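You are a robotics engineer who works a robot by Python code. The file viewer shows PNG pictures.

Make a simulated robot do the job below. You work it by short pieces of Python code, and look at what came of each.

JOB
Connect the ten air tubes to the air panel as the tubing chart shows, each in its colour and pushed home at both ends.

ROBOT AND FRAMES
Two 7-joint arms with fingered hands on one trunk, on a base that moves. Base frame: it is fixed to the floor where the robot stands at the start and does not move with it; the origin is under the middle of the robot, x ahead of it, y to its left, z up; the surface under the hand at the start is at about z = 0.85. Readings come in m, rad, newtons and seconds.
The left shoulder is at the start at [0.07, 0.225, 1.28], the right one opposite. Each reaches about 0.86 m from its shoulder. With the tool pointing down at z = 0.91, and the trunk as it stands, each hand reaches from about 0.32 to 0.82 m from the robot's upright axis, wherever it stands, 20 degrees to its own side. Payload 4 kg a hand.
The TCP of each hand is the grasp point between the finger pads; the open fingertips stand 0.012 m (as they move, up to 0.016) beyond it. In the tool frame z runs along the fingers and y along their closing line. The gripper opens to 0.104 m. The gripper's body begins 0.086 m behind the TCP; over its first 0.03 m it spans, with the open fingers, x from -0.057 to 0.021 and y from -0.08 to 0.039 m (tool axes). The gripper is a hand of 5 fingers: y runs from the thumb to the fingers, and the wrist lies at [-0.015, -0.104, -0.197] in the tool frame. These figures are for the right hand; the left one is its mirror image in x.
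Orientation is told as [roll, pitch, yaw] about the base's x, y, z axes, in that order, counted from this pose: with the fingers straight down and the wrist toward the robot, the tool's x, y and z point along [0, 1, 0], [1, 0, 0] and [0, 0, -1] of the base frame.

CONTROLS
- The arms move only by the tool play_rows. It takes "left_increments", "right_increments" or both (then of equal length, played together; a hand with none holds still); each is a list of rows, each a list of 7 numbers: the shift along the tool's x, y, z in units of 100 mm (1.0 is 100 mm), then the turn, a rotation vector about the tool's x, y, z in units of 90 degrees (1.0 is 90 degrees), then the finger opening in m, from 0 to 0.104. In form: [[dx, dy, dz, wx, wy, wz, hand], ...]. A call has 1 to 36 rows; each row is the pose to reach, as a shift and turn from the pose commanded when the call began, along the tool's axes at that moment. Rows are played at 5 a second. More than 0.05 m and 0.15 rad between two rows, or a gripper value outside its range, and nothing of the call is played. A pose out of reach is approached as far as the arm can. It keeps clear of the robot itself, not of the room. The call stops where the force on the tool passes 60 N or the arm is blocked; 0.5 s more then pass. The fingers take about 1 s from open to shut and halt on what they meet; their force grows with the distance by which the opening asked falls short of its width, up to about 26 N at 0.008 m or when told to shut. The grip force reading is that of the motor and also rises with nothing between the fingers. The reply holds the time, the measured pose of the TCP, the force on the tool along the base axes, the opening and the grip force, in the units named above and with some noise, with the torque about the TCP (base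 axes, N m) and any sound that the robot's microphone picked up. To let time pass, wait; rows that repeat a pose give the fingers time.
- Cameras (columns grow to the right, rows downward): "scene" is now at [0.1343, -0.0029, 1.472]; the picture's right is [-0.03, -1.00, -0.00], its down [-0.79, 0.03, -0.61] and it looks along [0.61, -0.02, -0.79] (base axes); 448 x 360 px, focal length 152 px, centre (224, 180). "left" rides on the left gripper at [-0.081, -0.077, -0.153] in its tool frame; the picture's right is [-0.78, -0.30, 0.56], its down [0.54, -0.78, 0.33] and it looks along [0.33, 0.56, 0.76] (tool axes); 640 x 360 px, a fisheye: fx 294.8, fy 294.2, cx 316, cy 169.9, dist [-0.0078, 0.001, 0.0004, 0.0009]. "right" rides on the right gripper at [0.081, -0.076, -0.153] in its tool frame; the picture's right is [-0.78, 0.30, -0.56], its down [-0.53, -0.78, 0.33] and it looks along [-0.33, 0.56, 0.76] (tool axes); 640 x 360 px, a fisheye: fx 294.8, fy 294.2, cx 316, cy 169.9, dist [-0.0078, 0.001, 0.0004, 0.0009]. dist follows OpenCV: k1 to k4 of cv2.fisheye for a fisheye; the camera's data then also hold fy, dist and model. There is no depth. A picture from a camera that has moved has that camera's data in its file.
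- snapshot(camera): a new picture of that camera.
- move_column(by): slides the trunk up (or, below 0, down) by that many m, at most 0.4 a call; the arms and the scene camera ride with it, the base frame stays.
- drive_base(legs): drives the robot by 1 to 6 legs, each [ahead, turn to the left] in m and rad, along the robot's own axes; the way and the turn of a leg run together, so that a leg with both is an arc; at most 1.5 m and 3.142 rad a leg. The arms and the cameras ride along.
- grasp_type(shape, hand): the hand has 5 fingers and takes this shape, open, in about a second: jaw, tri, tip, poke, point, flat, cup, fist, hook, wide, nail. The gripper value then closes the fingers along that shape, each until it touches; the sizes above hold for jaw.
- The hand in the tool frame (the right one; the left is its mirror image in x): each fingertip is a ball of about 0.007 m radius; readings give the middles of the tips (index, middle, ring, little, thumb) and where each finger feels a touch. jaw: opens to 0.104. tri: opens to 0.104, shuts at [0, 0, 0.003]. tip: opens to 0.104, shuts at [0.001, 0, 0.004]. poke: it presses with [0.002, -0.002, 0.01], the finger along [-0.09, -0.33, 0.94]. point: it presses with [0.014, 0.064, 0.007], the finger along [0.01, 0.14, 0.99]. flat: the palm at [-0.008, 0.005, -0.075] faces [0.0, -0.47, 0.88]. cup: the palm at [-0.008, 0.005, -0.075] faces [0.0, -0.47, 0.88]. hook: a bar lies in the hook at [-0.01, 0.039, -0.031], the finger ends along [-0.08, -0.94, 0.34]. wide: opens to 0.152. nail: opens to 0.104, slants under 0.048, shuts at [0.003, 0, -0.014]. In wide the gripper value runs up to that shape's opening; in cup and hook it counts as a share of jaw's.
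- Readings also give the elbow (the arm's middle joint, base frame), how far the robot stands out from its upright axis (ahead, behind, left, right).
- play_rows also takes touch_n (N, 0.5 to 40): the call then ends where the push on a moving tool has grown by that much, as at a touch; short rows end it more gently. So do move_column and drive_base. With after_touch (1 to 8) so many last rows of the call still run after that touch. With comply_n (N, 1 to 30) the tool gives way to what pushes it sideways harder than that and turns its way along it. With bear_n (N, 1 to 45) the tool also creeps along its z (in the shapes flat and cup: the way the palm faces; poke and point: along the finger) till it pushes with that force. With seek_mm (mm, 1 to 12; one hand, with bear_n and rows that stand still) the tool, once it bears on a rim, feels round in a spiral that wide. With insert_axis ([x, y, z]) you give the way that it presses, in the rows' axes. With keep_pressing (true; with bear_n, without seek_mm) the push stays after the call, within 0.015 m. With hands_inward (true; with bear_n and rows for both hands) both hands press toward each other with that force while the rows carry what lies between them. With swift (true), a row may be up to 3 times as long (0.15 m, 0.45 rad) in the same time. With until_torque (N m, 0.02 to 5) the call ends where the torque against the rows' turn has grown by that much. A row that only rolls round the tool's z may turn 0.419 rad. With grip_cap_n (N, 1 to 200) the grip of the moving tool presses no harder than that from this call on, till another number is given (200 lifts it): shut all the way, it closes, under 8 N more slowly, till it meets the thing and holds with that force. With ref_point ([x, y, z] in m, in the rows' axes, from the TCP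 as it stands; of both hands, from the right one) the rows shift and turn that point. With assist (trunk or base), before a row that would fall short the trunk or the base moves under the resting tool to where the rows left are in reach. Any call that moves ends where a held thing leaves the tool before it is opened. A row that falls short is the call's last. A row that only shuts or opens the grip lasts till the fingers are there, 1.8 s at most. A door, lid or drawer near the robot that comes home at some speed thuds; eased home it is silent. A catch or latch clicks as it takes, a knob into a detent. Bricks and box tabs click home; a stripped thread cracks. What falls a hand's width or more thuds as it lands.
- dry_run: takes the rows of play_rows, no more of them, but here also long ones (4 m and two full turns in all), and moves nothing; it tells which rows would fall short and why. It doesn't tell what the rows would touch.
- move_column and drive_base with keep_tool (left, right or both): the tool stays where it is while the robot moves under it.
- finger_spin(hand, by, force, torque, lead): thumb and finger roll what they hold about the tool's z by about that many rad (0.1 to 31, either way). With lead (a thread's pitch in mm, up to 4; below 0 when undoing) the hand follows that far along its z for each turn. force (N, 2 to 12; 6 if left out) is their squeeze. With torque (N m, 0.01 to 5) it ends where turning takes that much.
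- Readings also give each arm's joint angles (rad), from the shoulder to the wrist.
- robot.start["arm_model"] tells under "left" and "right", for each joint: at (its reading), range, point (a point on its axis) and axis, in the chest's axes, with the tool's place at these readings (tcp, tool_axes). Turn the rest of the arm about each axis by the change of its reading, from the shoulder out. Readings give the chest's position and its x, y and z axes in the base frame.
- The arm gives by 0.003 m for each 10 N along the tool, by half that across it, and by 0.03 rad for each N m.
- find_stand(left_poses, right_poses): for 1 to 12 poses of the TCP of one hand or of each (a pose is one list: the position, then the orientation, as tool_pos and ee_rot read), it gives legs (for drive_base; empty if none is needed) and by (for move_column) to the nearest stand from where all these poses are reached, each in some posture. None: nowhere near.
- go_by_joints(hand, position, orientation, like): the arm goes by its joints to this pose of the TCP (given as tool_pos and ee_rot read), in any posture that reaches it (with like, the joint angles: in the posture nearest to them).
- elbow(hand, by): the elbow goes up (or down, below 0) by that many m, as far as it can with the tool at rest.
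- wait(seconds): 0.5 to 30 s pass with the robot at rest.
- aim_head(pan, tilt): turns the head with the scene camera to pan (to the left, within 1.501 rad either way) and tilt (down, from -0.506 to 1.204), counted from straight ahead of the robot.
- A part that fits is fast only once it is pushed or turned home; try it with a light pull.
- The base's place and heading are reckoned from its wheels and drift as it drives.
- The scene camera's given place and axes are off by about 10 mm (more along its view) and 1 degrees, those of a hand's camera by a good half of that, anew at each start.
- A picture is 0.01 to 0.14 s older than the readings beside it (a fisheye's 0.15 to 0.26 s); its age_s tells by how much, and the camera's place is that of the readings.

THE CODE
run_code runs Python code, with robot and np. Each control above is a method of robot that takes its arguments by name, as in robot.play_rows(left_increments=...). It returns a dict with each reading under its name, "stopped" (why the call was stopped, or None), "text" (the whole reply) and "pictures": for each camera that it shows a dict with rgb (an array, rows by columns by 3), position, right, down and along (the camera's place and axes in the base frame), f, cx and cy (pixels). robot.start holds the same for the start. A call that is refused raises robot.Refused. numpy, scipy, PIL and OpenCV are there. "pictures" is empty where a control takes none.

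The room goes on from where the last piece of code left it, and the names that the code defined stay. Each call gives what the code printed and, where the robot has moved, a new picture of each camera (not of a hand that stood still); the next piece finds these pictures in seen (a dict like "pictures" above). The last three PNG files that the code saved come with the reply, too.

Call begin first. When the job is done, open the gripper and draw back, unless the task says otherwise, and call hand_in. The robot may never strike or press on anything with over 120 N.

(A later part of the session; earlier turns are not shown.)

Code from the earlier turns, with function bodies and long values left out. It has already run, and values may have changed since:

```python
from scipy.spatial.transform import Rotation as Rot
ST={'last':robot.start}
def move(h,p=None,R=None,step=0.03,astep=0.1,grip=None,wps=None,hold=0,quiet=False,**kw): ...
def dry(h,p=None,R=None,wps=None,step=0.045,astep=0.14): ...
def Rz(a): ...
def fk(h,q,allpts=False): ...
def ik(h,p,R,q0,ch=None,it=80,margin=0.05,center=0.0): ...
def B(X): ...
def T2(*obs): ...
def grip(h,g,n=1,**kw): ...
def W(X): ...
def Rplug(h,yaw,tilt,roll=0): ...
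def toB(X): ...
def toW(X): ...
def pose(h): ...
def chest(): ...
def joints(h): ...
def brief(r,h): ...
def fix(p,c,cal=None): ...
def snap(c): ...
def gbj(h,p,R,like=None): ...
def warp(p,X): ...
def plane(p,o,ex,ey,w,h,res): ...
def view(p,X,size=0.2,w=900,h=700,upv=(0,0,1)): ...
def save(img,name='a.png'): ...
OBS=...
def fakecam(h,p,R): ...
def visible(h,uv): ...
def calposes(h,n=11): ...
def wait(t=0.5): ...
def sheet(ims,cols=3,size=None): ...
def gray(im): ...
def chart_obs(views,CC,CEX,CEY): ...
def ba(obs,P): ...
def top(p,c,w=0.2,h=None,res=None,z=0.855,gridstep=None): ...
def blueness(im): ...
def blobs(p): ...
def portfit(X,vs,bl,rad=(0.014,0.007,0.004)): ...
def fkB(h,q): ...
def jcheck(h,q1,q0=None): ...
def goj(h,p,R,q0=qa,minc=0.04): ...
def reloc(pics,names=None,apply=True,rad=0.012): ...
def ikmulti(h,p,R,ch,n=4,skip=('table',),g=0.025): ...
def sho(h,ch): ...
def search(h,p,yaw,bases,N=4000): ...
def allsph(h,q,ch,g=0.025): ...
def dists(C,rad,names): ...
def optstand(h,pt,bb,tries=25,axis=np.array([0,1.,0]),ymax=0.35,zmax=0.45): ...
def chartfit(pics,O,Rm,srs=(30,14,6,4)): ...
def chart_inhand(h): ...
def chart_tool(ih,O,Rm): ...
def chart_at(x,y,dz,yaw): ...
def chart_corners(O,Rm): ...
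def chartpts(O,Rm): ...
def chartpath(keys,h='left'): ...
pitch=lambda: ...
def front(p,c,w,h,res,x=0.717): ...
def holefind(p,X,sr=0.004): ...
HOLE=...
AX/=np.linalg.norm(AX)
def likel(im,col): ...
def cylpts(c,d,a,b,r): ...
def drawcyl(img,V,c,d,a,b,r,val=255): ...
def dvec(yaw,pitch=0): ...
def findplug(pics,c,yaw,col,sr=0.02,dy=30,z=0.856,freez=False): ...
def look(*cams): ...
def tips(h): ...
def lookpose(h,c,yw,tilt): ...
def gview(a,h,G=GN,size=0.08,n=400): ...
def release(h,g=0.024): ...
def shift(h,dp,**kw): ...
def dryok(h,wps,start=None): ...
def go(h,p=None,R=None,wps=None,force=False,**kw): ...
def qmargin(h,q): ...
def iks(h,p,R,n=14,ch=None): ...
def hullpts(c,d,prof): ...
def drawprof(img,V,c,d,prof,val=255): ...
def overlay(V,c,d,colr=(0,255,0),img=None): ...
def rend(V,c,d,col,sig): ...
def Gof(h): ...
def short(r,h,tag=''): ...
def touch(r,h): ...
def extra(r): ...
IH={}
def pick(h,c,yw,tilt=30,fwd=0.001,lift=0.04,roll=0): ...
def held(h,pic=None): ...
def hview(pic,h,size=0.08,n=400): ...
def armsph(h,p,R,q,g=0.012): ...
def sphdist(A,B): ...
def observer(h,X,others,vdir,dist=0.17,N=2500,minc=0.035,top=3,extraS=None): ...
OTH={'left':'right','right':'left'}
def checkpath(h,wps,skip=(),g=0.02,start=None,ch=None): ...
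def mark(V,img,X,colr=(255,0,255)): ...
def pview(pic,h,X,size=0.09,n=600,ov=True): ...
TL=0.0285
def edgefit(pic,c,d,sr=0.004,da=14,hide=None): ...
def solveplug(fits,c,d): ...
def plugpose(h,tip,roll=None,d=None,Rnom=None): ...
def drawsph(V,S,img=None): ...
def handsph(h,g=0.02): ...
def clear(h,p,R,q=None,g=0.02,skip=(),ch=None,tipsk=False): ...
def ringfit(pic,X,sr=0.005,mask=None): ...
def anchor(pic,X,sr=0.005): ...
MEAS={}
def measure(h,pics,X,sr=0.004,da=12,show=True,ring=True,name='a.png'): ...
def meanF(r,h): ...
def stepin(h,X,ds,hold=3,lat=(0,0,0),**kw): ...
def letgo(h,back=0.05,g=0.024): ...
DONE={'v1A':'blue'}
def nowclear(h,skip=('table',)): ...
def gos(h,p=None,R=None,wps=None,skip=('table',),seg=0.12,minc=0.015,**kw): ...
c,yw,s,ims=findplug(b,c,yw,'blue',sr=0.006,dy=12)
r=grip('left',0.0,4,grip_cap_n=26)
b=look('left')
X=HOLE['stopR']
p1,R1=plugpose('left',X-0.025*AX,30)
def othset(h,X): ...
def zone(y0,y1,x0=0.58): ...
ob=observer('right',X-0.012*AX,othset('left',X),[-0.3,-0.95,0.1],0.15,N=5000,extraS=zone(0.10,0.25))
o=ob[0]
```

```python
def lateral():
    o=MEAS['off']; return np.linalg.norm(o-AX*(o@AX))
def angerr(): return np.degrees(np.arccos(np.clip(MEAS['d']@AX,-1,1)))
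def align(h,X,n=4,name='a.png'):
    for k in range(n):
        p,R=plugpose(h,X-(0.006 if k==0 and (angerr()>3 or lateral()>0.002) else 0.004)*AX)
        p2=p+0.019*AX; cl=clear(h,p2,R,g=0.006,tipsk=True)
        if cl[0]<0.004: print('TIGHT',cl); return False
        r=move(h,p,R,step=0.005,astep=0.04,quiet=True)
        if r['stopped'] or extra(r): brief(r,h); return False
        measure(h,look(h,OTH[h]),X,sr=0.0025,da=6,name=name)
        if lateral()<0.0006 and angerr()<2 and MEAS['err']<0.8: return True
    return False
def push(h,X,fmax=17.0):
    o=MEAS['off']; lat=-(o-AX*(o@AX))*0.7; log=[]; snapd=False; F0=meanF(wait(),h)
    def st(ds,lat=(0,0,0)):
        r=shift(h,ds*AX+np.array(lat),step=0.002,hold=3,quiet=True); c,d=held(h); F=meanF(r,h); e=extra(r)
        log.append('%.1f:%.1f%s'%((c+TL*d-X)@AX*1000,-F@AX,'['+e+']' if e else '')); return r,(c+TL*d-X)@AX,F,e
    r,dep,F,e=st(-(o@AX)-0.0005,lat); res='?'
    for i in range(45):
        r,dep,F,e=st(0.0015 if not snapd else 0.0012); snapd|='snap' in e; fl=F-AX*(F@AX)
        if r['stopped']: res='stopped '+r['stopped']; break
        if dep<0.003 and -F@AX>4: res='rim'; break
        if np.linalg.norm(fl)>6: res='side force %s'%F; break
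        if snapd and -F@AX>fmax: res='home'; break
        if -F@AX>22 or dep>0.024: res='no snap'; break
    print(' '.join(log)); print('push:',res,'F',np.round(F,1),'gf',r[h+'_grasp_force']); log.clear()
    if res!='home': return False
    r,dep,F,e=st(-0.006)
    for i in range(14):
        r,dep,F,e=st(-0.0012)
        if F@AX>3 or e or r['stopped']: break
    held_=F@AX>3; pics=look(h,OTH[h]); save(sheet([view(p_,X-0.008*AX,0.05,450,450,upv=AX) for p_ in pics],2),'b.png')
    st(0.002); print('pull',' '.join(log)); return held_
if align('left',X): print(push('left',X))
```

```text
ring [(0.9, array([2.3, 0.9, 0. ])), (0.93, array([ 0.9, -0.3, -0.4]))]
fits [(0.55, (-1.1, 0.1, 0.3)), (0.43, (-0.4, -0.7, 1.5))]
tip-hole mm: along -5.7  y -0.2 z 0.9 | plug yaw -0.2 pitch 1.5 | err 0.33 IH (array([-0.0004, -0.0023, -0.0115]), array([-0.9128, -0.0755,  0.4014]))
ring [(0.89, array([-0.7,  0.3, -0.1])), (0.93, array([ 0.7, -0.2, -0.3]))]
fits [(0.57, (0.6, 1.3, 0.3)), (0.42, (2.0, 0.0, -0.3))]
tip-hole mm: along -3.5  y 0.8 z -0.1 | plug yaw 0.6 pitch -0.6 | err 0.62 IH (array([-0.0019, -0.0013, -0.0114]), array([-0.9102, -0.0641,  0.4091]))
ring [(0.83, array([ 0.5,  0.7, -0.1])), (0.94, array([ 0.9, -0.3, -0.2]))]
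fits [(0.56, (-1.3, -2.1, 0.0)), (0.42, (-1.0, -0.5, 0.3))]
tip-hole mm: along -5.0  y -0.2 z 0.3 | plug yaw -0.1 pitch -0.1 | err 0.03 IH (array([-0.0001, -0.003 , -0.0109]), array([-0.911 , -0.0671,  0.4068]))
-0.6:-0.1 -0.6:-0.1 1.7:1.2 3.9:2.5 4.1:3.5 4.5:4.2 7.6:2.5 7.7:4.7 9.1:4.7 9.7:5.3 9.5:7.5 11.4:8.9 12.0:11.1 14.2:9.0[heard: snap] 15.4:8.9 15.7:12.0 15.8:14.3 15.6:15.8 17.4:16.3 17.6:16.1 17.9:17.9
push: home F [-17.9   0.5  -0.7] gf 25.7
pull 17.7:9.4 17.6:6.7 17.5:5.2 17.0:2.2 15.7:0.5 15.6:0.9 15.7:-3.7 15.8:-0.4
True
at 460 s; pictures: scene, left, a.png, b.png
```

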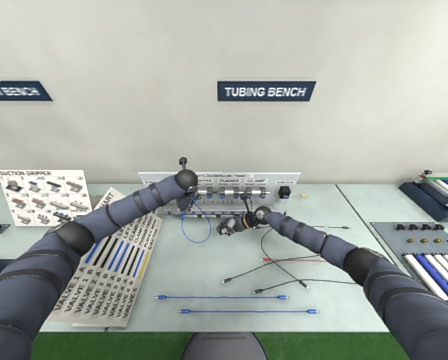

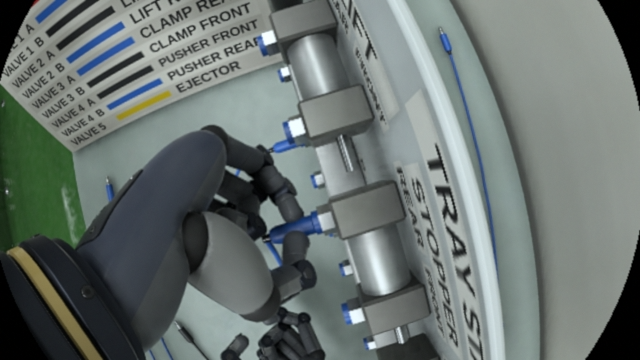

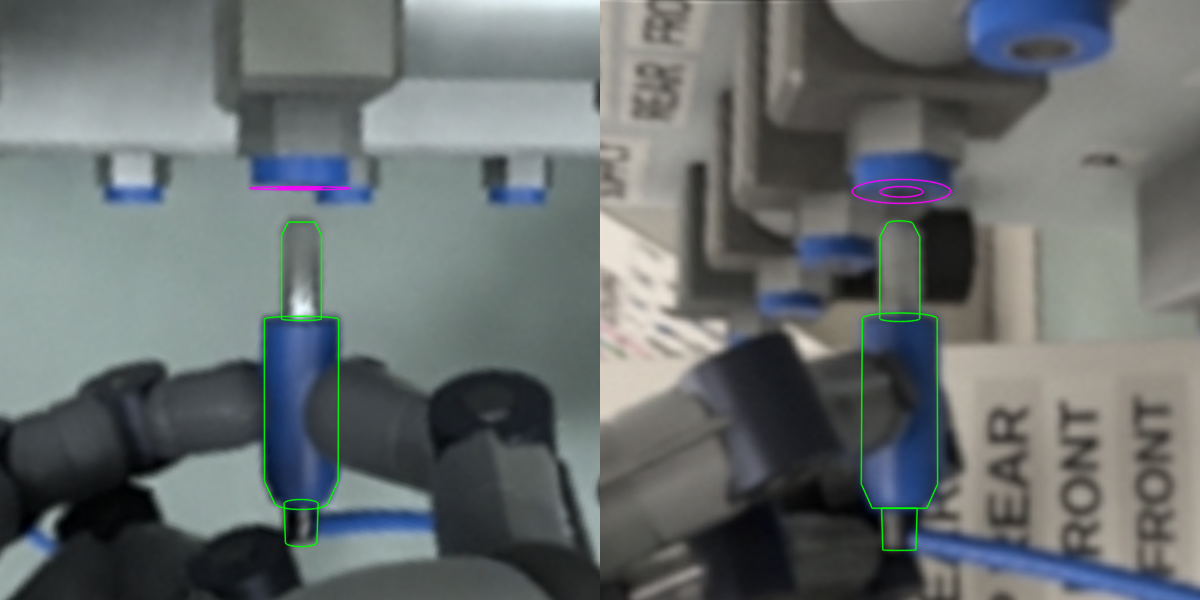

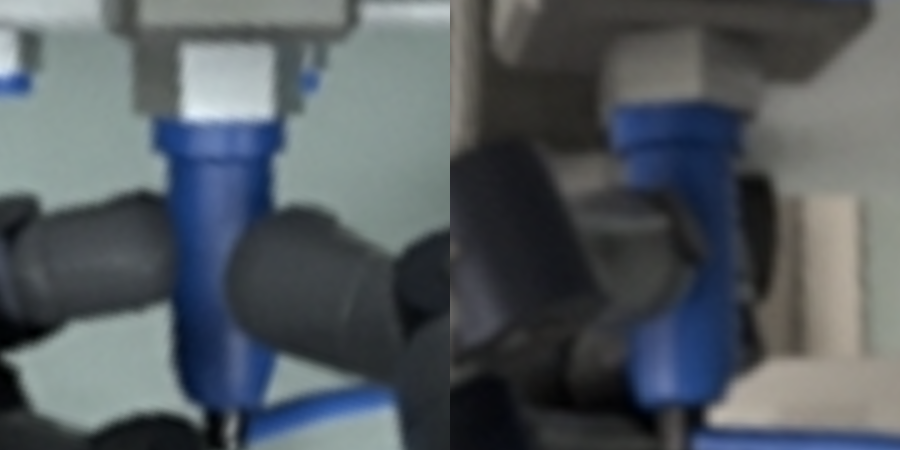

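```python
letgo('left',0.06); DONE['stopR']='blue'
gos('left',[0.58,0.18,1.17],Rplug('left',-50,30,20),seg=0.2); brief(ST['last'],'left')
gos('right',[0.56,-0.08,1.02],Rplug('right',70,25,10),seg=0.2); brief(ST['last'],'right')
a,b=look('right','left')
save(sheet([view(a,[0.65,0.15,0.95],0.4,650,600),view(b,[0.65,0.15,0.95],0.4,650,600)],2),'a.png')
save(top(a,[0.53,-0.05],0.9,0.45,0.0007,z=0.853,gridstep=0.05),'b.png')
```

```text
letgo G [0.696  0.1424 1.0819] F [0.2 0.3 0.9] gap 0.0239 gf 0.0 touch None 
left t 467.4 pos [0.5793 0.1805 1.1697] rpy [-29.9  19.9  40.1] F [0.4 0.2 0.2] gap 0.0239 gf 0.1 q [ 1.04  1.11 -1.06  2.35  0.98 -1.45  2.11] stop None 
right t 469.8 pos [ 0.5596 -0.0787  1.0192] rpy [ 25.1   9.6 -19.9] F [-0.4 -0.1 -0.5] gap 0.0246 gf 0.1 q [ 0.88  0.79 -1.44  2.2   0.4  -1.29  1.99] stop None
at 470 s; pictures: scene, right, left, a.png, b.png
```

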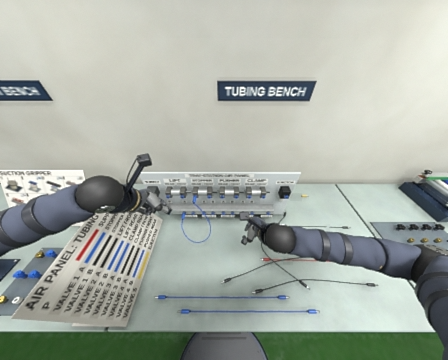

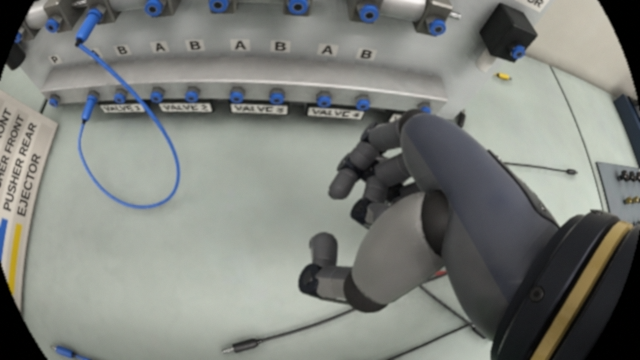

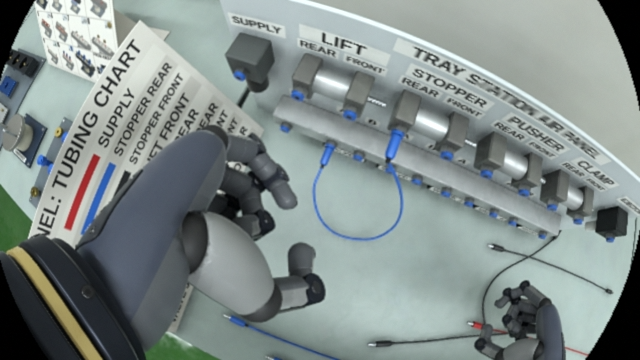

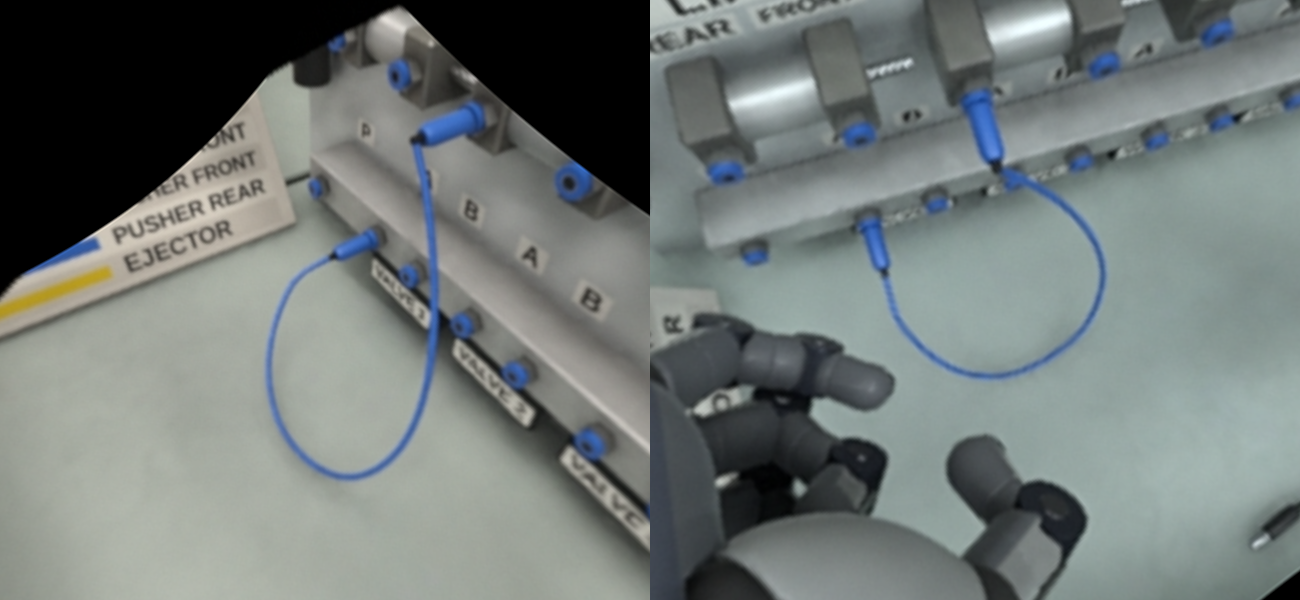

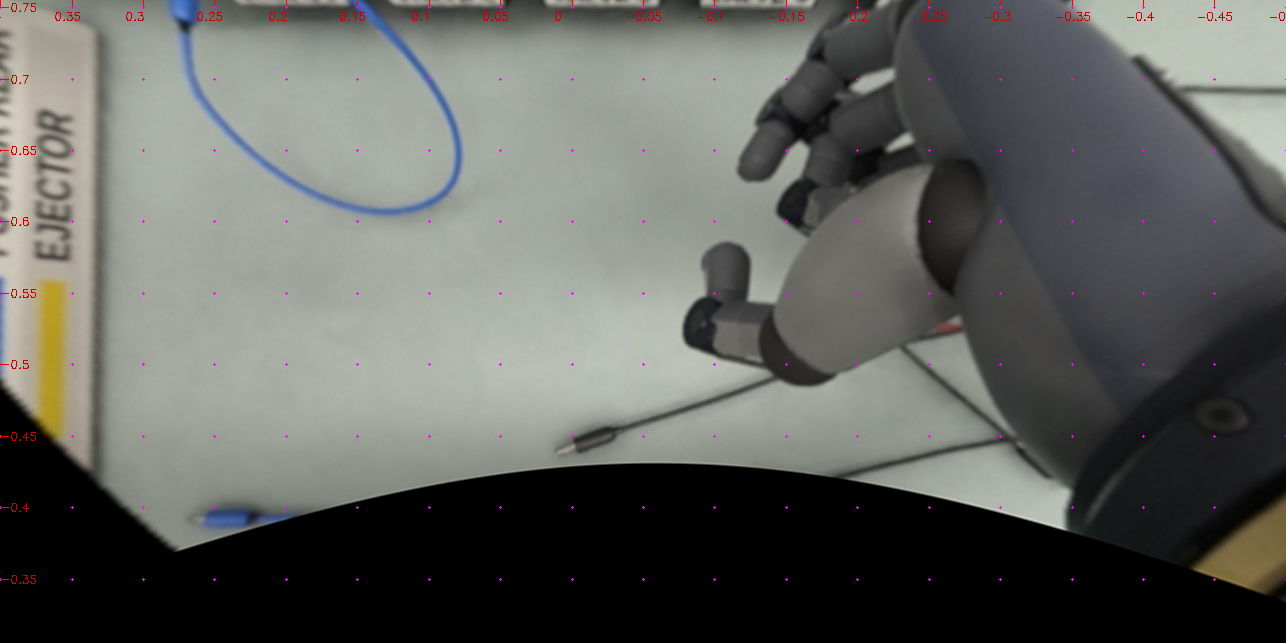

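```python
def addplug(n): X_=HOLE[n]; OBS['p_'+n]=(list(X_+[-0.036,-0.006,-0.006]),list(X_+[0,0.006,0.006]))
addplug('v1A'); addplug('stopR')
LPARK=(np.array([0.56,0.36,1.27]),Rplug('left',-60,30,10))
gos('left',*LPARK,seg=0.3)
def approach(h,c,yw,col,sr=0.02,dy=24,via=()):
    c=np.array([c[0],c[1],0.856]); p,R=lookpose(h,c,yw,30)
    gos(h,wps=list(via)+[(p+[0,0,0.03],R),(p,R)],seg=0.25,minc=0.008)
    a=look(h); c,yw2,s,ims=findplug(a,c,yw,col,sr=sr,dy=dy)
    if abs(yw2-yw)>10 or np.linalg.norm(lookpose(h,c,yw2,30)[0]-p)>0.015:
        gos(h,*lookpose(h,c,yw2,30),minc=0.008); a=look(h); c,yw2,s,ims=findplug(a,c,yw2,col,sr=0.008,dy=12)
    save(np.hstack([top(a,c,0.2,0.2,0.0005,gridstep=0.02),ims[0]])); brief(ST['last'],h); return c,yw2
c,yw,s,_=findplug(a,[0.448,-0.015],105,'black')
c,yw=approach('right',c,yw,'black')
```

```text
plug black [ 0.4492 -0.0167  0.856 ] 109.3 ncc 0.923
plug black [ 0.4481 -0.0168  0.856 ] 109.7 ncc 0.893
right t 475.3 pos [ 0.4621 -0.0548  0.8902] rpy [29.9 -0.2 19.3] F [0.3 0.2 0. ] gap 0.0246 gf 0.1 q [ 0.65  0.86 -1.66  1.98 -0.04 -0.5   1.68] stop None
at 475 s; pictures: scene, right, left, a.png
```

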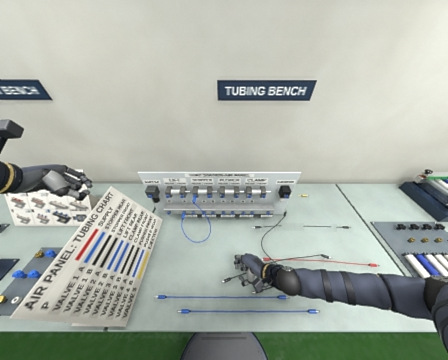

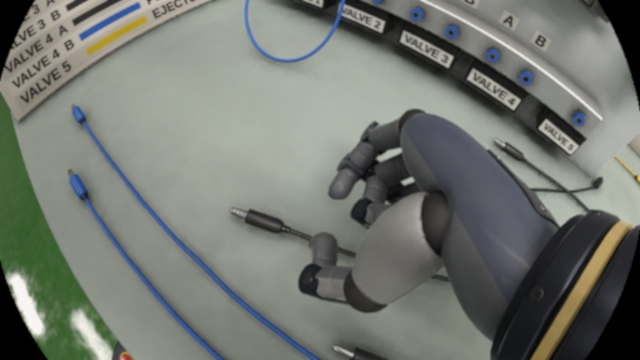

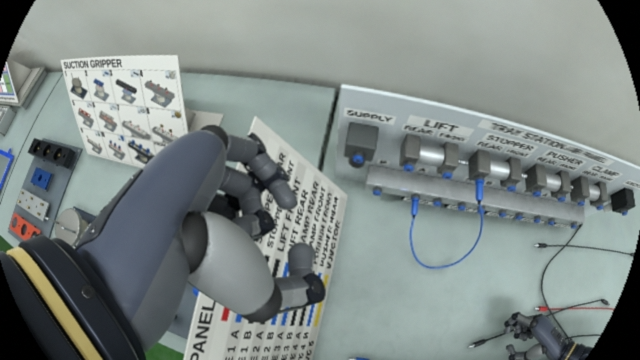

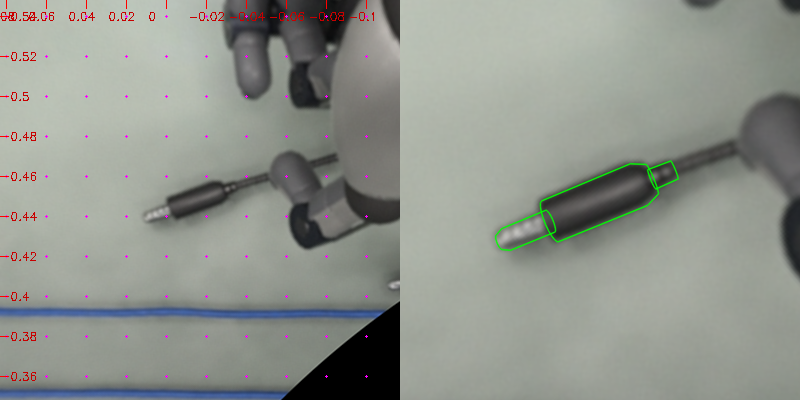

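```python
def grab(h,c,yw,**kw):
    ok=pick(h,c,yw,fwd=0.002,**kw)
    if ok:
        r=grip(h,0.0,4,grip_cap_n=26); short(r,h); IH[h]=(IH[h][0]+0.002*IH[h][1],IH[h][1])
    save(hview(look(h),h),'b.png'); return ok
ok=grab('right',c,yw)
for hp,ho in (([0.56,-0.33,1.36],Rplug('right',60,70,30)),([0.58,-0.33,1.36],Rplug('right',40,70,50)),([0.6,-0.33,1.36],Rplug('right',70,60,20))):
    w_=[([0.52,-0.15,1.1],Rplug('right',85,45,10)),(hp,ho),([0.56,-0.1,1.37],ho)]; print(checkpath('right',w_,skip=('table',)),dryok('right',w_))
```

```text
down G [ 0.4465 -0.0168  0.8589] F [ 0.3 -1.5  1.3] gap 0.0241 gf 0.0 touch  [-, [-0.0016, -0.0208, -0.0073]] STOP stopped in row 6 (right hand): the force on the tool changed by as muc
shut G [ 0.4476 -0.0152  0.8565] F [ 0.1 -0.3  3.1] gap 0.0061 gf 4.9 touch  [[0.0016, 0.0049, -0.0123], [0.0019, -0.0092, -0.0128]] 
lift G [ 0.4457 -0.0157  0.8957] F [-0.1  0.1  1.2] gap 0.0054 gf 4.0 touch  [[0.0026, 0.0037, -0.0128], [0.002, -0.0068, -0.0128]] 
tips (array([ 0.0038,  0.0092, -0.0129]), array([ 0.0035, -0.0126, -0.0151])) inhand (array([ 0.0007, -0.002 , -0.0145]), array([ 0.8648, -0.001 ,  0.5021]))
 G [ 0.4457 -0.0157  0.8952] F [-0.   0.1 -0. ] gap 0.0041 gf 12.0 touch  [[0.0043, 0.0035, -0.0112], [0.0031, -0.0082, -0.0114]] 
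((0.153, 'c_clampF', 3), 0.0236, array([ 1.12,  0.99, -0.62,  2.46,  1.16, -1.39,  2.61])) (True, 'every row is in reach')
((0.153, 'c_clampF', 3), 0.0182, array([ 1.02,  0.55, -0.39,  2.46,  1.04, -1.96,  2.95])) (True, 'every row is in reach')
((0.153, 'c_clampF', 3), 0.0, array([ 1.25,  1.05, -0.72,  2.41,  1.32, -1.29,  2.19])) (True, 'every row is in reach')
at 486 s; pictures: scene, right, b.png
```

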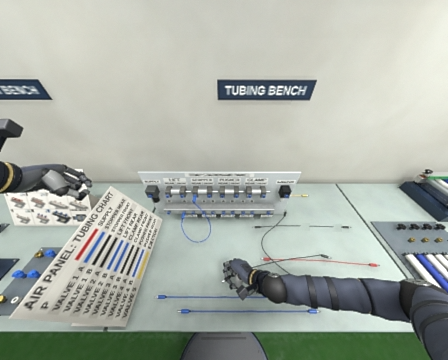

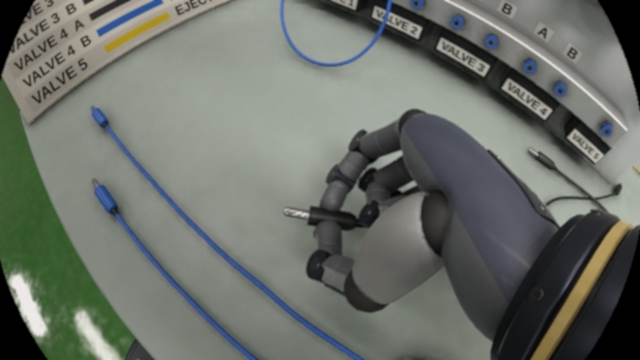

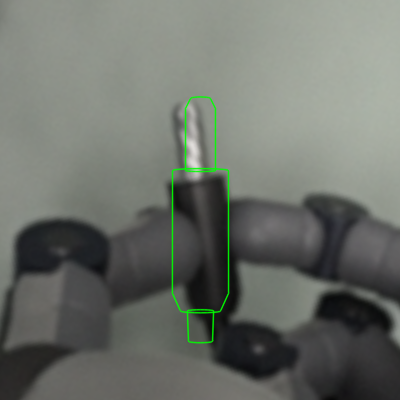

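```python
HO=Rplug('right',70,60,20)
gos('right',wps=[([0.52,-0.15,1.1],Rplug('right',85,45,10)),([0.58,-0.33,1.25],HO),([0.58,-0.38,1.39],HO)],seg=0.3,step=0.02,astep=0.08); brief(ST['last'],'right')
s1=look('scene')
gos('right',[0.56,-0.08,1.39],HO,seg=0.4,step=0.015); brief(ST['last'],'right'); wait(2); short(ST['last'],'right')
s2=snap('scene'); save(sheet([view(s_,[0.55,-0.2,1.05],0.8,600,700) for s_ in (s1,s2)],2))
```

```text
right t 489.4 pos [ 0.5209 -0.147   1.1042] rpy [44.7 10.3 -5.1] F [-0.6 -0.6 -0.6] gap 0.0041 gf 11.0 q [ 0.95  1.35 -1.43  2.38  0.72 -0.57  1.75] stop None 
right t 494.6 pos [ 0.58   -0.3802  1.3893] rpy [ 59.8  20.3 -20.1] F [ 0.1  0.3 -0.6] gap 0.0039 gf 11.9 q [ 1.32  1.7  -0.93  1.84  2.16 -1.1   1.04] stop None 
right t 501.6 pos [ 0.5614 -0.0808  1.3891] rpy [ 60.   19.8 -20. ] F [0.2 0.1 0.3] gap 0.0032 gf 11.8 q [ 1.57  1.05 -1.02  2.38  1.36 -1.22  2.29] stop None 
 G [ 0.5607 -0.092   1.3975] F [ 0.1  0.1 -0.1] gap 0.0028 gf 11.8 touch  [[0.0026, 0.0026, -0.0093], [0.0039, -0.0066, -0.0107]]
at 504 s; pictures: scene, right, a.png
```

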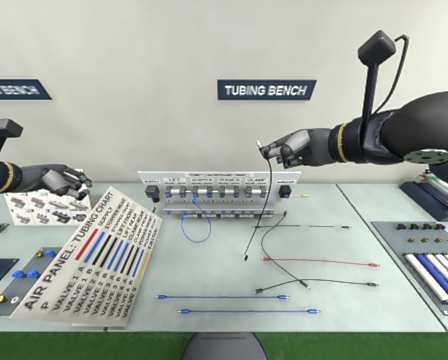

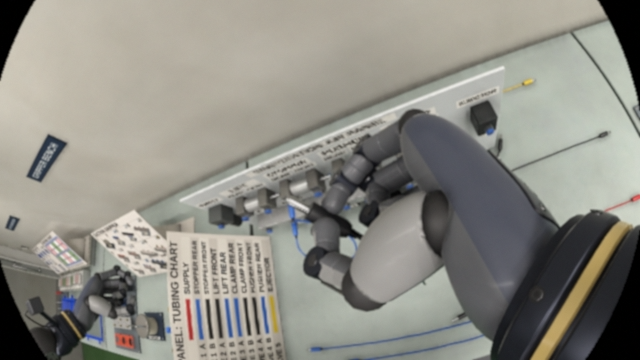

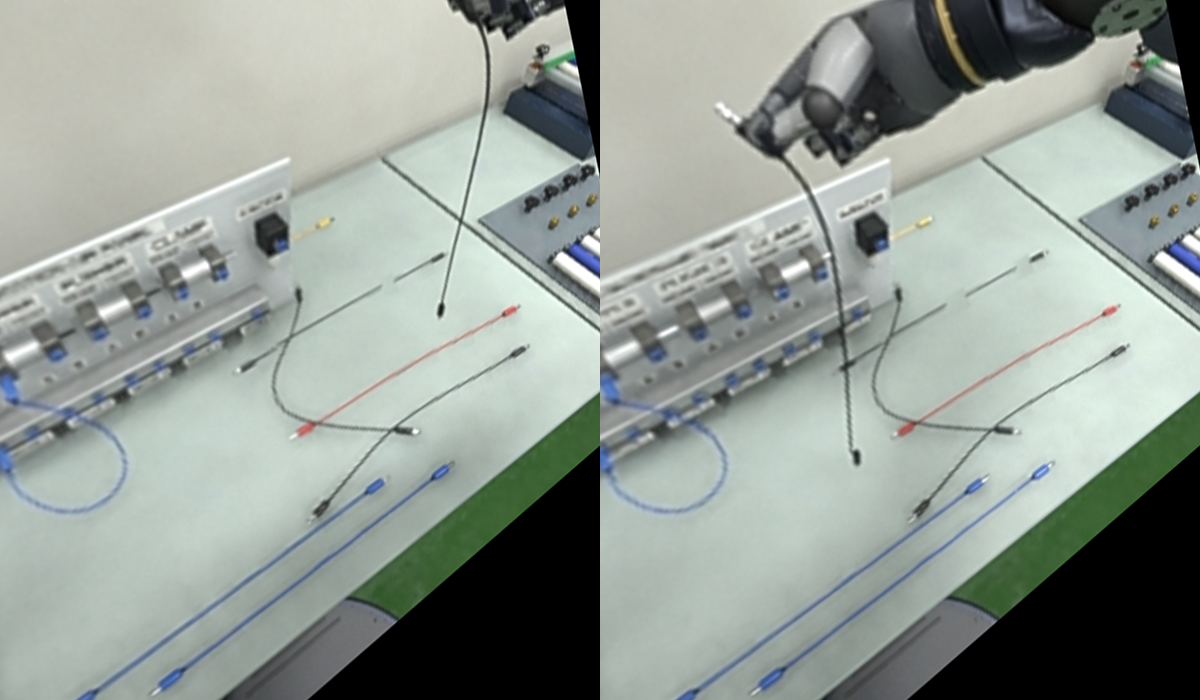

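```python
gos('right',wps=[([0.54,-0.04,1.33],HO),([0.54,0.06,1.22],Rplug('right',70,50,20)),([0.54,0.14,1.05],Rplug('right',60,35,30)),([0.53,0.15,0.95],Rplug('right',50,30,35))],seg=0.3,step=0.03,astep=0.1); brief(ST['last'],'right')
a,b,s=look('right','left','scene'); short(ST['last'],'right')
save(sheet([hview(a,'right',n=500),hview(b,'right',n=500),view(s,[0.55,0,0.87],0.6,500,500)['rgb']],3))
```

```text
ik warn 0.0238 [ 1.42  0.93 -1.08  2.46  1.07 -1.26  2.49]
ik warn 0.0154 [ 1.22  0.5  -1.28  2.34  0.71 -1.47  2.5 ]
right t 512.6 pos [0.5286 0.1502 0.9492] rpy [ 29.9  35.  -40.1] F [ 0.1 -0.2  0.2] gap 0.0041 gf 11.8 q [ 0.93  0.13 -1.64  1.68  0.56 -1.27  2.67] stop None 
 G [0.5315 0.1417 0.9604] F [-0.3  0.1  0.4] gap 0.0041 gf 11.5 touch  [[0.0012, 0.0034, -0.0097], [-0.0005, -0.0069, -0.0104]]
at 513 s; pictures: scene, right, a.png
```

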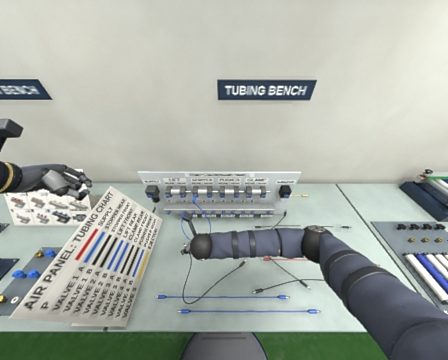

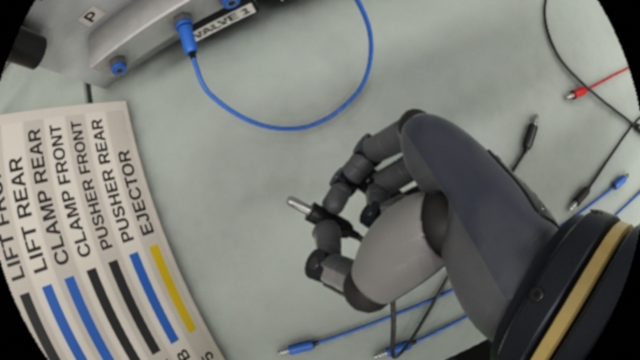

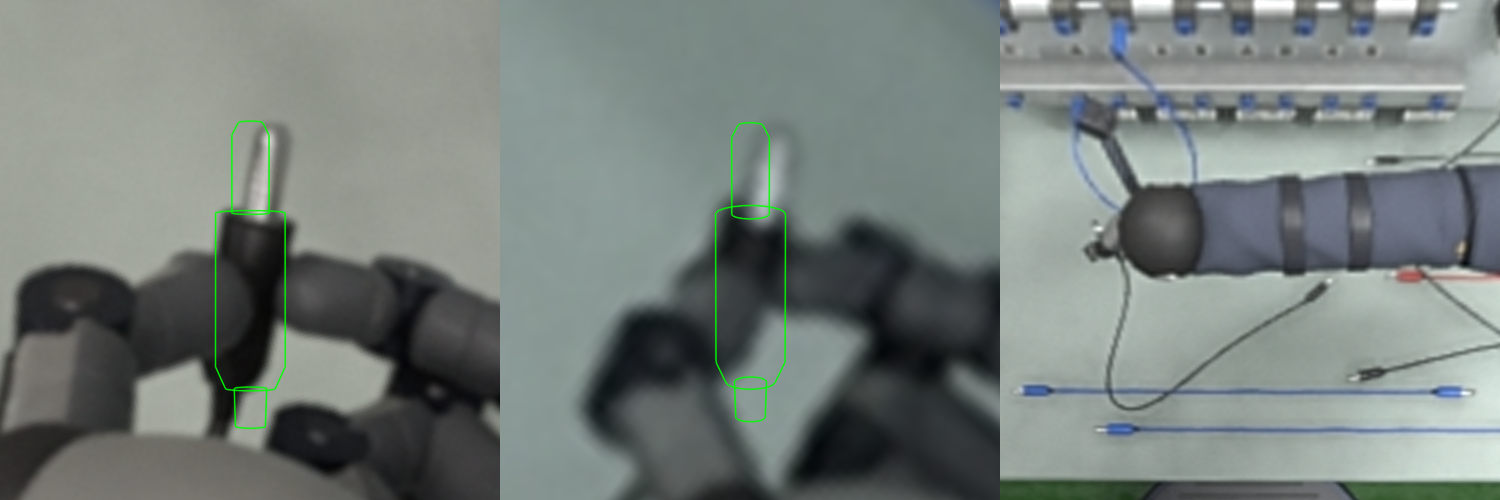

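```python
X=HOLE['v1B']
measure('right',[a,b],held('right')[0]+0.03*held('right')[1],ring=False,sr=0.005,da=21)
def rollscan(h,X,rolls):
    out=[]
    for ro in rolls:
        p,R=plugpose(h,X+0.0145*AX,ro); c1=clear(h,p,R,g=0.006,tipsk=True); c2=clear(h,p-0.04*AX,R,g=0.006,tipsk=True); out.append((ro,min(c1,c2)))
    print(out); return out
rollscan('right',X,range(70,116,5))
```

```text
fits [(0.55, (-0.1, -1.3, -10.5)), (0.47, (0.3, -0.5, -12.0))]
tip-hole mm: along 1.7  y -4.1 z -0.5 | plug yaw 39.3 pitch 4.4 | err 0.08 IH (array([ 0.0009, -0.0018, -0.0107]), array([0.934 , 0.1123, 0.3392]))
[(70, (-0.018, 'c_pushR', 20)), (75, (-0.021, 'c_pushR', 20)), (80, (-0.011, 'cyl', 20)), (85, (-0.004, 'cyl', 20)), (90, (0.01, 'cyl', 20)), (95, (0.014, 'man', 3)), (100, (0.014, 'man', 3)), (105, (-0.001, 'man', 20)), (110, (-0.013, 'c_v3B', 20)), (115, (-0.021, 'c_v3B', 20))]
at 513 s; pictures: a.png
```

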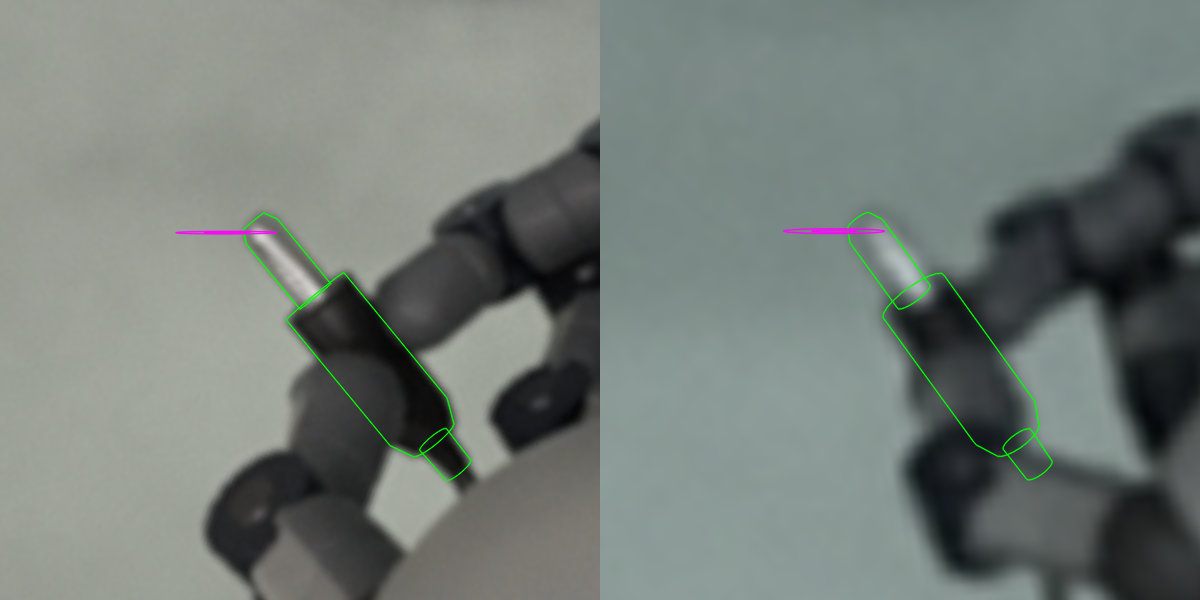

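```python
def watch(h,X,vdir,dist=0.17,extraS=None,N=4000):
    o_=OTH[h]; ob=observer(o_,X-0.012*AX,othset(h,X),vdir,dist,N=N,extraS=extraS,top=5)
    for o in ob:
        for w in ([o[:2]],[(o[0]+[-0.02,0,0.1],o[1]),o[:2]],[(o[0]+[-0.04,0.08*(1 if o_=='left' else -1),0.05],o[1]),o[:2]]):
            c=checkpath(o_,w)
            if c[0][0]>0.025 and c[1]<0.01 and dryok(o_,w)[0]:
                gos(o_,wps=w,seg=0.2,skip=()); return True
    print('no watch path'); return False
p1,R1=plugpose('right',X-0.025*AX,96)
gos('right',wps=[(p1-0.10*AX+[0,0,0.01],R1),(p1,R1)],seg=0.3,step=0.015,astep=0.08,minc=0.01); brief(ST['last'],'right')
watch('right',X,[-0.3,0.4,0.85],extraS=zone(0.08,0.22))
measure('right',look('right','left'),X)
```

```text
right t 519.7 pos [0.6685 0.1649 0.9299] rpy [154.9  81.   44.1] F [ 0.4 -0.3 -0.5] gap 0.0035 gf 11.1 q [ 0.63  0.13 -1.24  1.08  1.47 -0.29  2.17] stop None 
obs 1.63 [0.5792 0.2766 0.9603] [-0.32  0.32  0.89] 0.23 [ 0.71  0.99 -1.11  1.89  0.81 -1.45  1.84] 0.036
obs 1.65 [0.589  0.2648 0.9595] [-0.22  0.35  0.91] 0.222 [ 0.74  0.92 -1.1   1.83  0.87 -1.53  2.  ] 0.042
obs 1.71 [0.6101 0.2505 0.9679] [-0.32  0.36  0.88] 0.258 [ 0.76  1.05 -1.13  1.69  1.28 -0.94  0.99] 0.036
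obs 1.81 [0.5817 0.2549 0.9718] [-0.17  0.41  0.9 ] 0.235 [ 0.76  0.93 -1.09  1.82  1.01 -1.57  2.16] 0.048
obs 1.82 [0.6038 0.283  0.9887] [-0.29  0.31  0.91] 0.263 [ 0.73  1.05 -1.07  1.91  0.84 -1.32  1.67] 0.038
ring [(0.91, array([0.1, 0.1, 0.4])), (0.97, array([ 0.3,  0.9, -0.2]))]
fits [(0.49, (0.4, -0.2, -0.9)), (0.37, (-4.5, -2.0, -10.2))]
tip-hole mm: along -26.0  y -4.0 z 1.8 | plug yaw -11.6 pitch 3.2 | err 1.21 IH (array([ 0.    , -0.002 , -0.0111]), array([0.9873, 0.0306, 0.1559]))
at 523 s; pictures: scene, right, left, a.png
```

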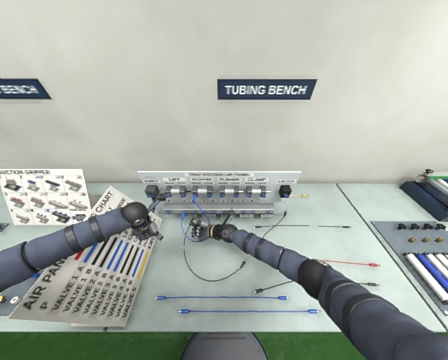

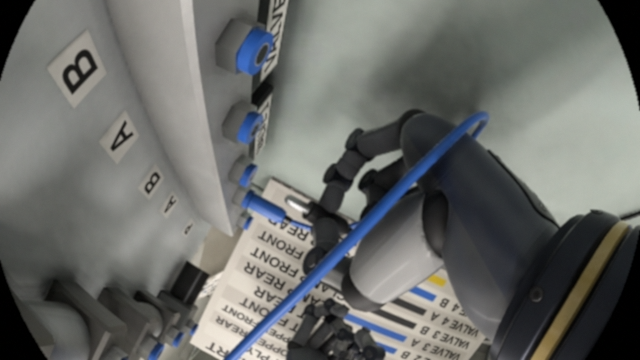

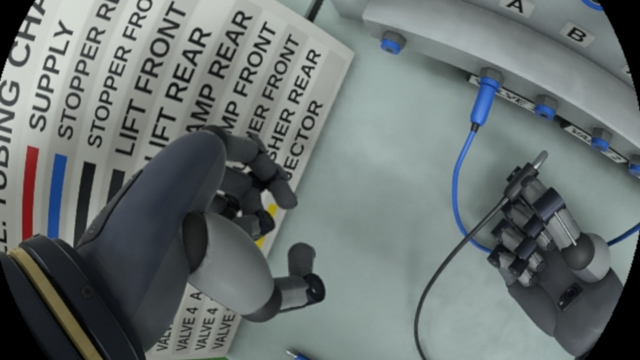

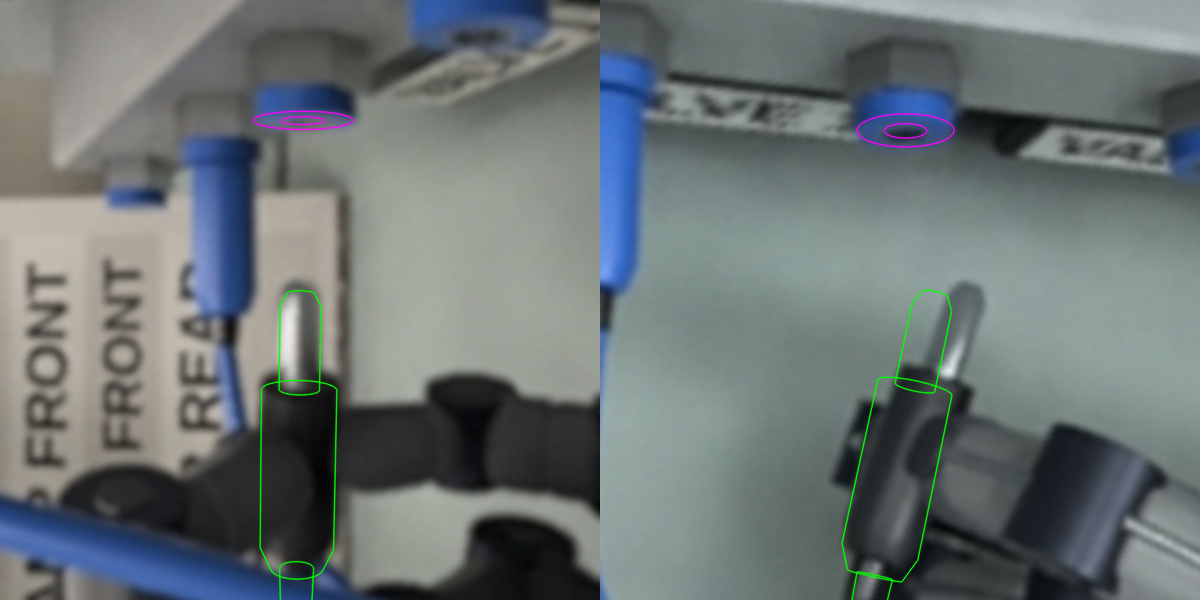

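```python
pics=MEAS['pics']; cc,dd=IH['right']; IH['right']=(cc,np.array([1,0.05,0.0])/np.hypot(1,0.05))
measure('right',look('right','left'),X,da=9)
shift('left',[-0.02,0.0,0.12],quiet=True); gos('left',*LPARK,seg=0.3)
shift('right',[-0.13,0,0.01],step=0.015,quiet=True)
def putdown(h,c,yw):
    d=dvec(np.radians(yw)); p,R=plugpose(h,np.array([c[0],c[1],0.856])+TL*d,0,d=d)
    gos(h,p+[0,0,0.03],R,seg=0.3,step=0.025,astep=0.1,minc=0.008); r=move(h,p+[0,0,0.001],R,step=0.004,touch_n=2,quiet=True); short(r,h,'put')
    release(h); shift(h,[0,0,0.03],step=0.01,quiet=True)
putdown('right',[0.54,0.14],50)
c,yw=approach('right',[0.54,0.14],50,'black')
```

```text
ring [(0.91, array([0.1, 0.2, 0.6])), (0.97, array([ 0.1,  0.9, -0.2]))]
fits [(0.5, (1.3, 1.2, 5.1)), (0.58, (2.7, -1.2, -0.3))]
tip-hole mm: along -25.6  y -9.2 z 3.7 | plug yaw -19.2 pitch 6.1 | err 0.23 IH (array([ 0.0022, -0.0024, -0.012 ]), array([ 0.9988, -0.0382,  0.0314]))
Traceback (most recent call last):
  File "code85", line 10, in <module>
    putdown('right',[0.54,0.14],50)
    ~~~~~~~^^^^^^^^^^^^^^^^^^^^^^^^
  File "code85", line 8, in putdown
    gos(h,p+[0,0,0.03],R,seg=0.3,step=0.025,astep=0.1,minc=0.008); r=move(h,p+[0,0,0.001],R,step=0.004,touch_n=2,quiet=True); short(r,h,'put')
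    ~~~^^^^^^^^^^^^^^^^^^^^^^^^^^^^^^^^^^^^^^^^^^^^^^^^^^^^^^^^^^
  File "code71", line 5, in gos
    if not ok: raise Exception(t)
               ^^^^^^^^^^^^^^^^^^
Exception: right hand would fall short: row 15 (row 15: the arm would meet the robot's body; short by 0.006 m and 0.157 rad; the last pose is in reach with the trunk moved by -0.1 m; with assist the robot looks for a place from which the rows are in reach)
at 530 s; pictures: scene, right, left, a.png
```

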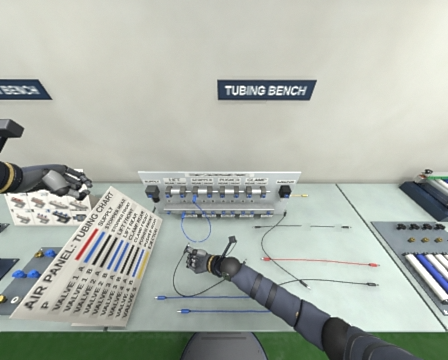

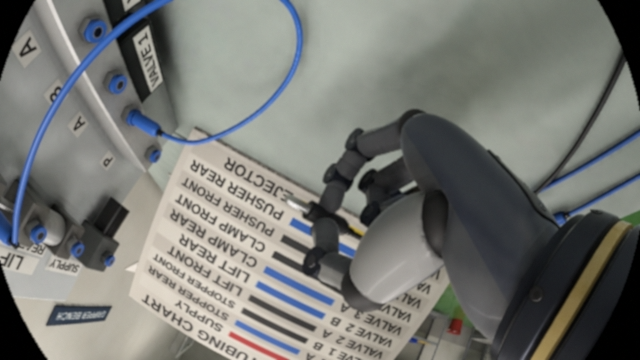

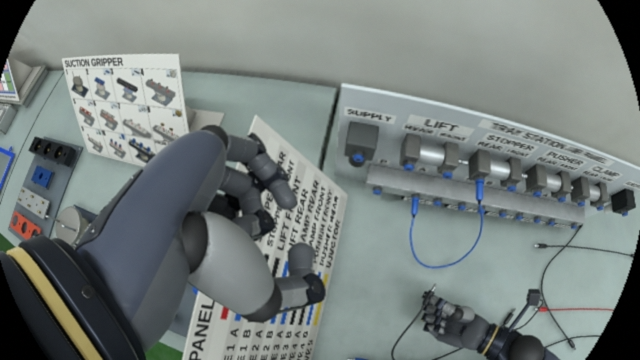

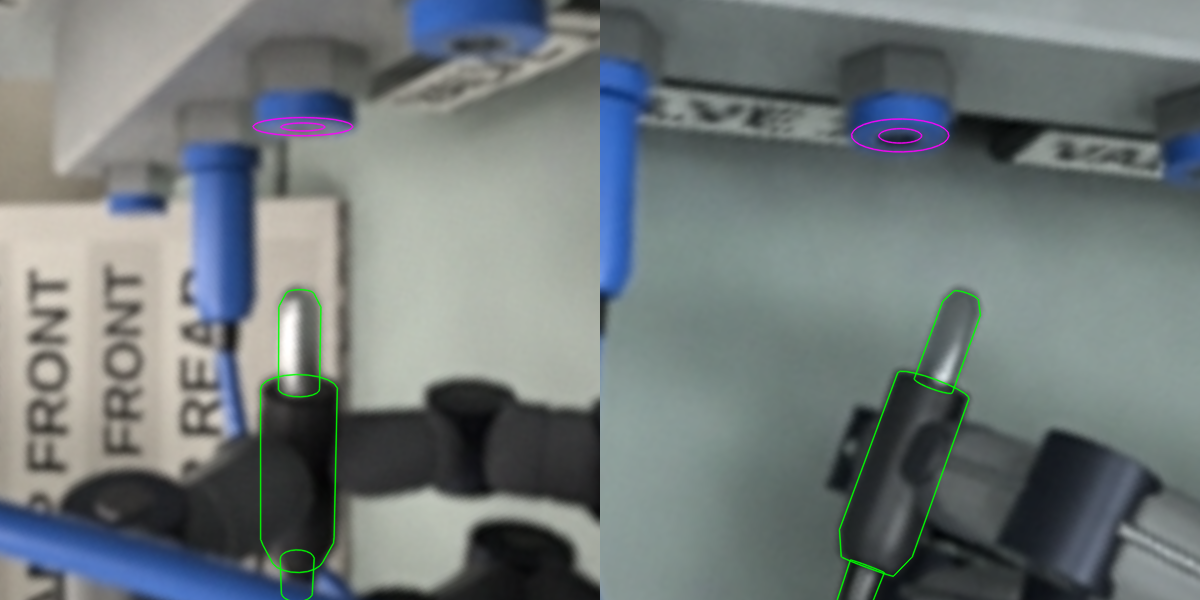

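```python
putdown('right',[0.55,0.10],75)
c,yw=approach('right',[0.55,0.10],75,'black')
```

```text
put G [0.5513 0.0996 0.8635] F [ 0.2 -0.5  0. ] gap 0.0033 gf 12.8 touch  [[0.0038, 0.0027, -0.011], [0.0016, -0.0072, -0.0093]] STOP stopped in row 8 (right hand): the force on the tool changed by as muc
plug black [0.5518 0.1003 0.856 ] 19.2 ncc 0.919
plug black [0.552  0.1013 0.856 ] 17.7 ncc 0.874
right t 548.3 pos [0.5142 0.0884 0.8907] rpy [ 30.1  -0.3 -70.7] F [0.4 0.2 0.6] gap 0.0246 gf 0.1 q [ 0.51 -0.15 -1.56  1.34 -0.19 -1.94  2.82] stop None
at 548 s; pictures: scene, right, a.png
```

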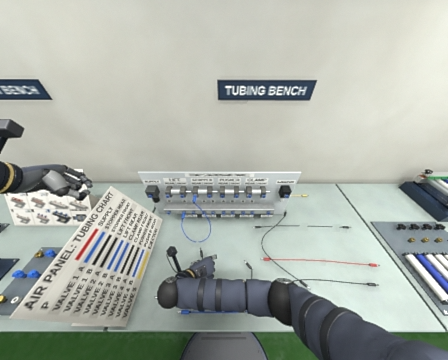

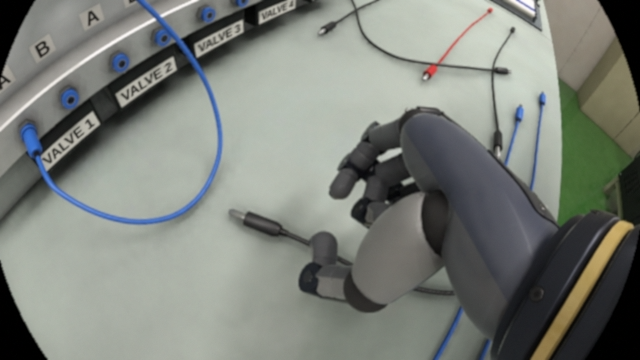

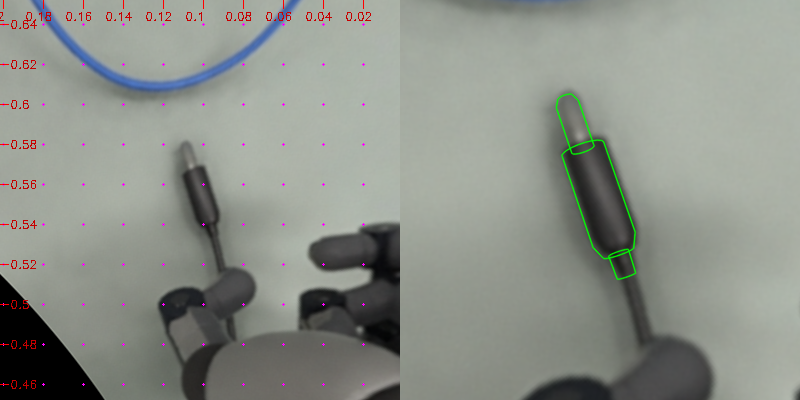

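```python
ok=grab('right',c+[0,-0.0005,0],yw,tilt=33)
if ok:
    p1,R1=plugpose('right',X-0.025*AX,94)
    gos('right',wps=[(p1-0.11*AX+[0,-0.02,0.01],R1),(p1-0.07*AX,R1),(p1,R1)],seg=0.3,step=0.025,astep=0.12,minc=0.01); brief(ST['last'],'right')
    watch('right',X,[-0.3,0.4,0.85],extraS=zone(0.08,0.22))
    measure('right',look('right','left'),X,sr=0.006,da=21)
```

```text
Traceback (most recent call last):
  File "code87", line 2, in <module>
    ok=grab('right',c+[0,-0.0005,0],yw,tilt=33)
  File "code80", line 3, in grab
    ok=pick(h,c,yw,fwd=0.002,**kw)
  File "code54", line 33, in pick
    go(h,pg+[0,0,0.02],Rg,step=0.015,skip=('table',),minc=0.005); move(h,pg+[0,0,0.008],Rg,step=0.006,quiet=True)
    ~~^^^^^^^^^^^^^^^^^^^^^^^^^^^^^^^^^^^^^^^^^^^^^^^^^^^^^^^^^^
  File "code50", line 11, in go
    if not ok and not force: raise Exception(t)
                             ^^^^^^^^^^^^^^^^^^
Exception: right hand would fall short: row 2 (row 2: the arm would meet the robot's body; short by 0.028 m and 0.035 rad; the last pose is in reach with the trunk moved by -0.25 m; with assist the robot looks for a place from which the rows are in reach)
at 548 s; pictures: scene
```

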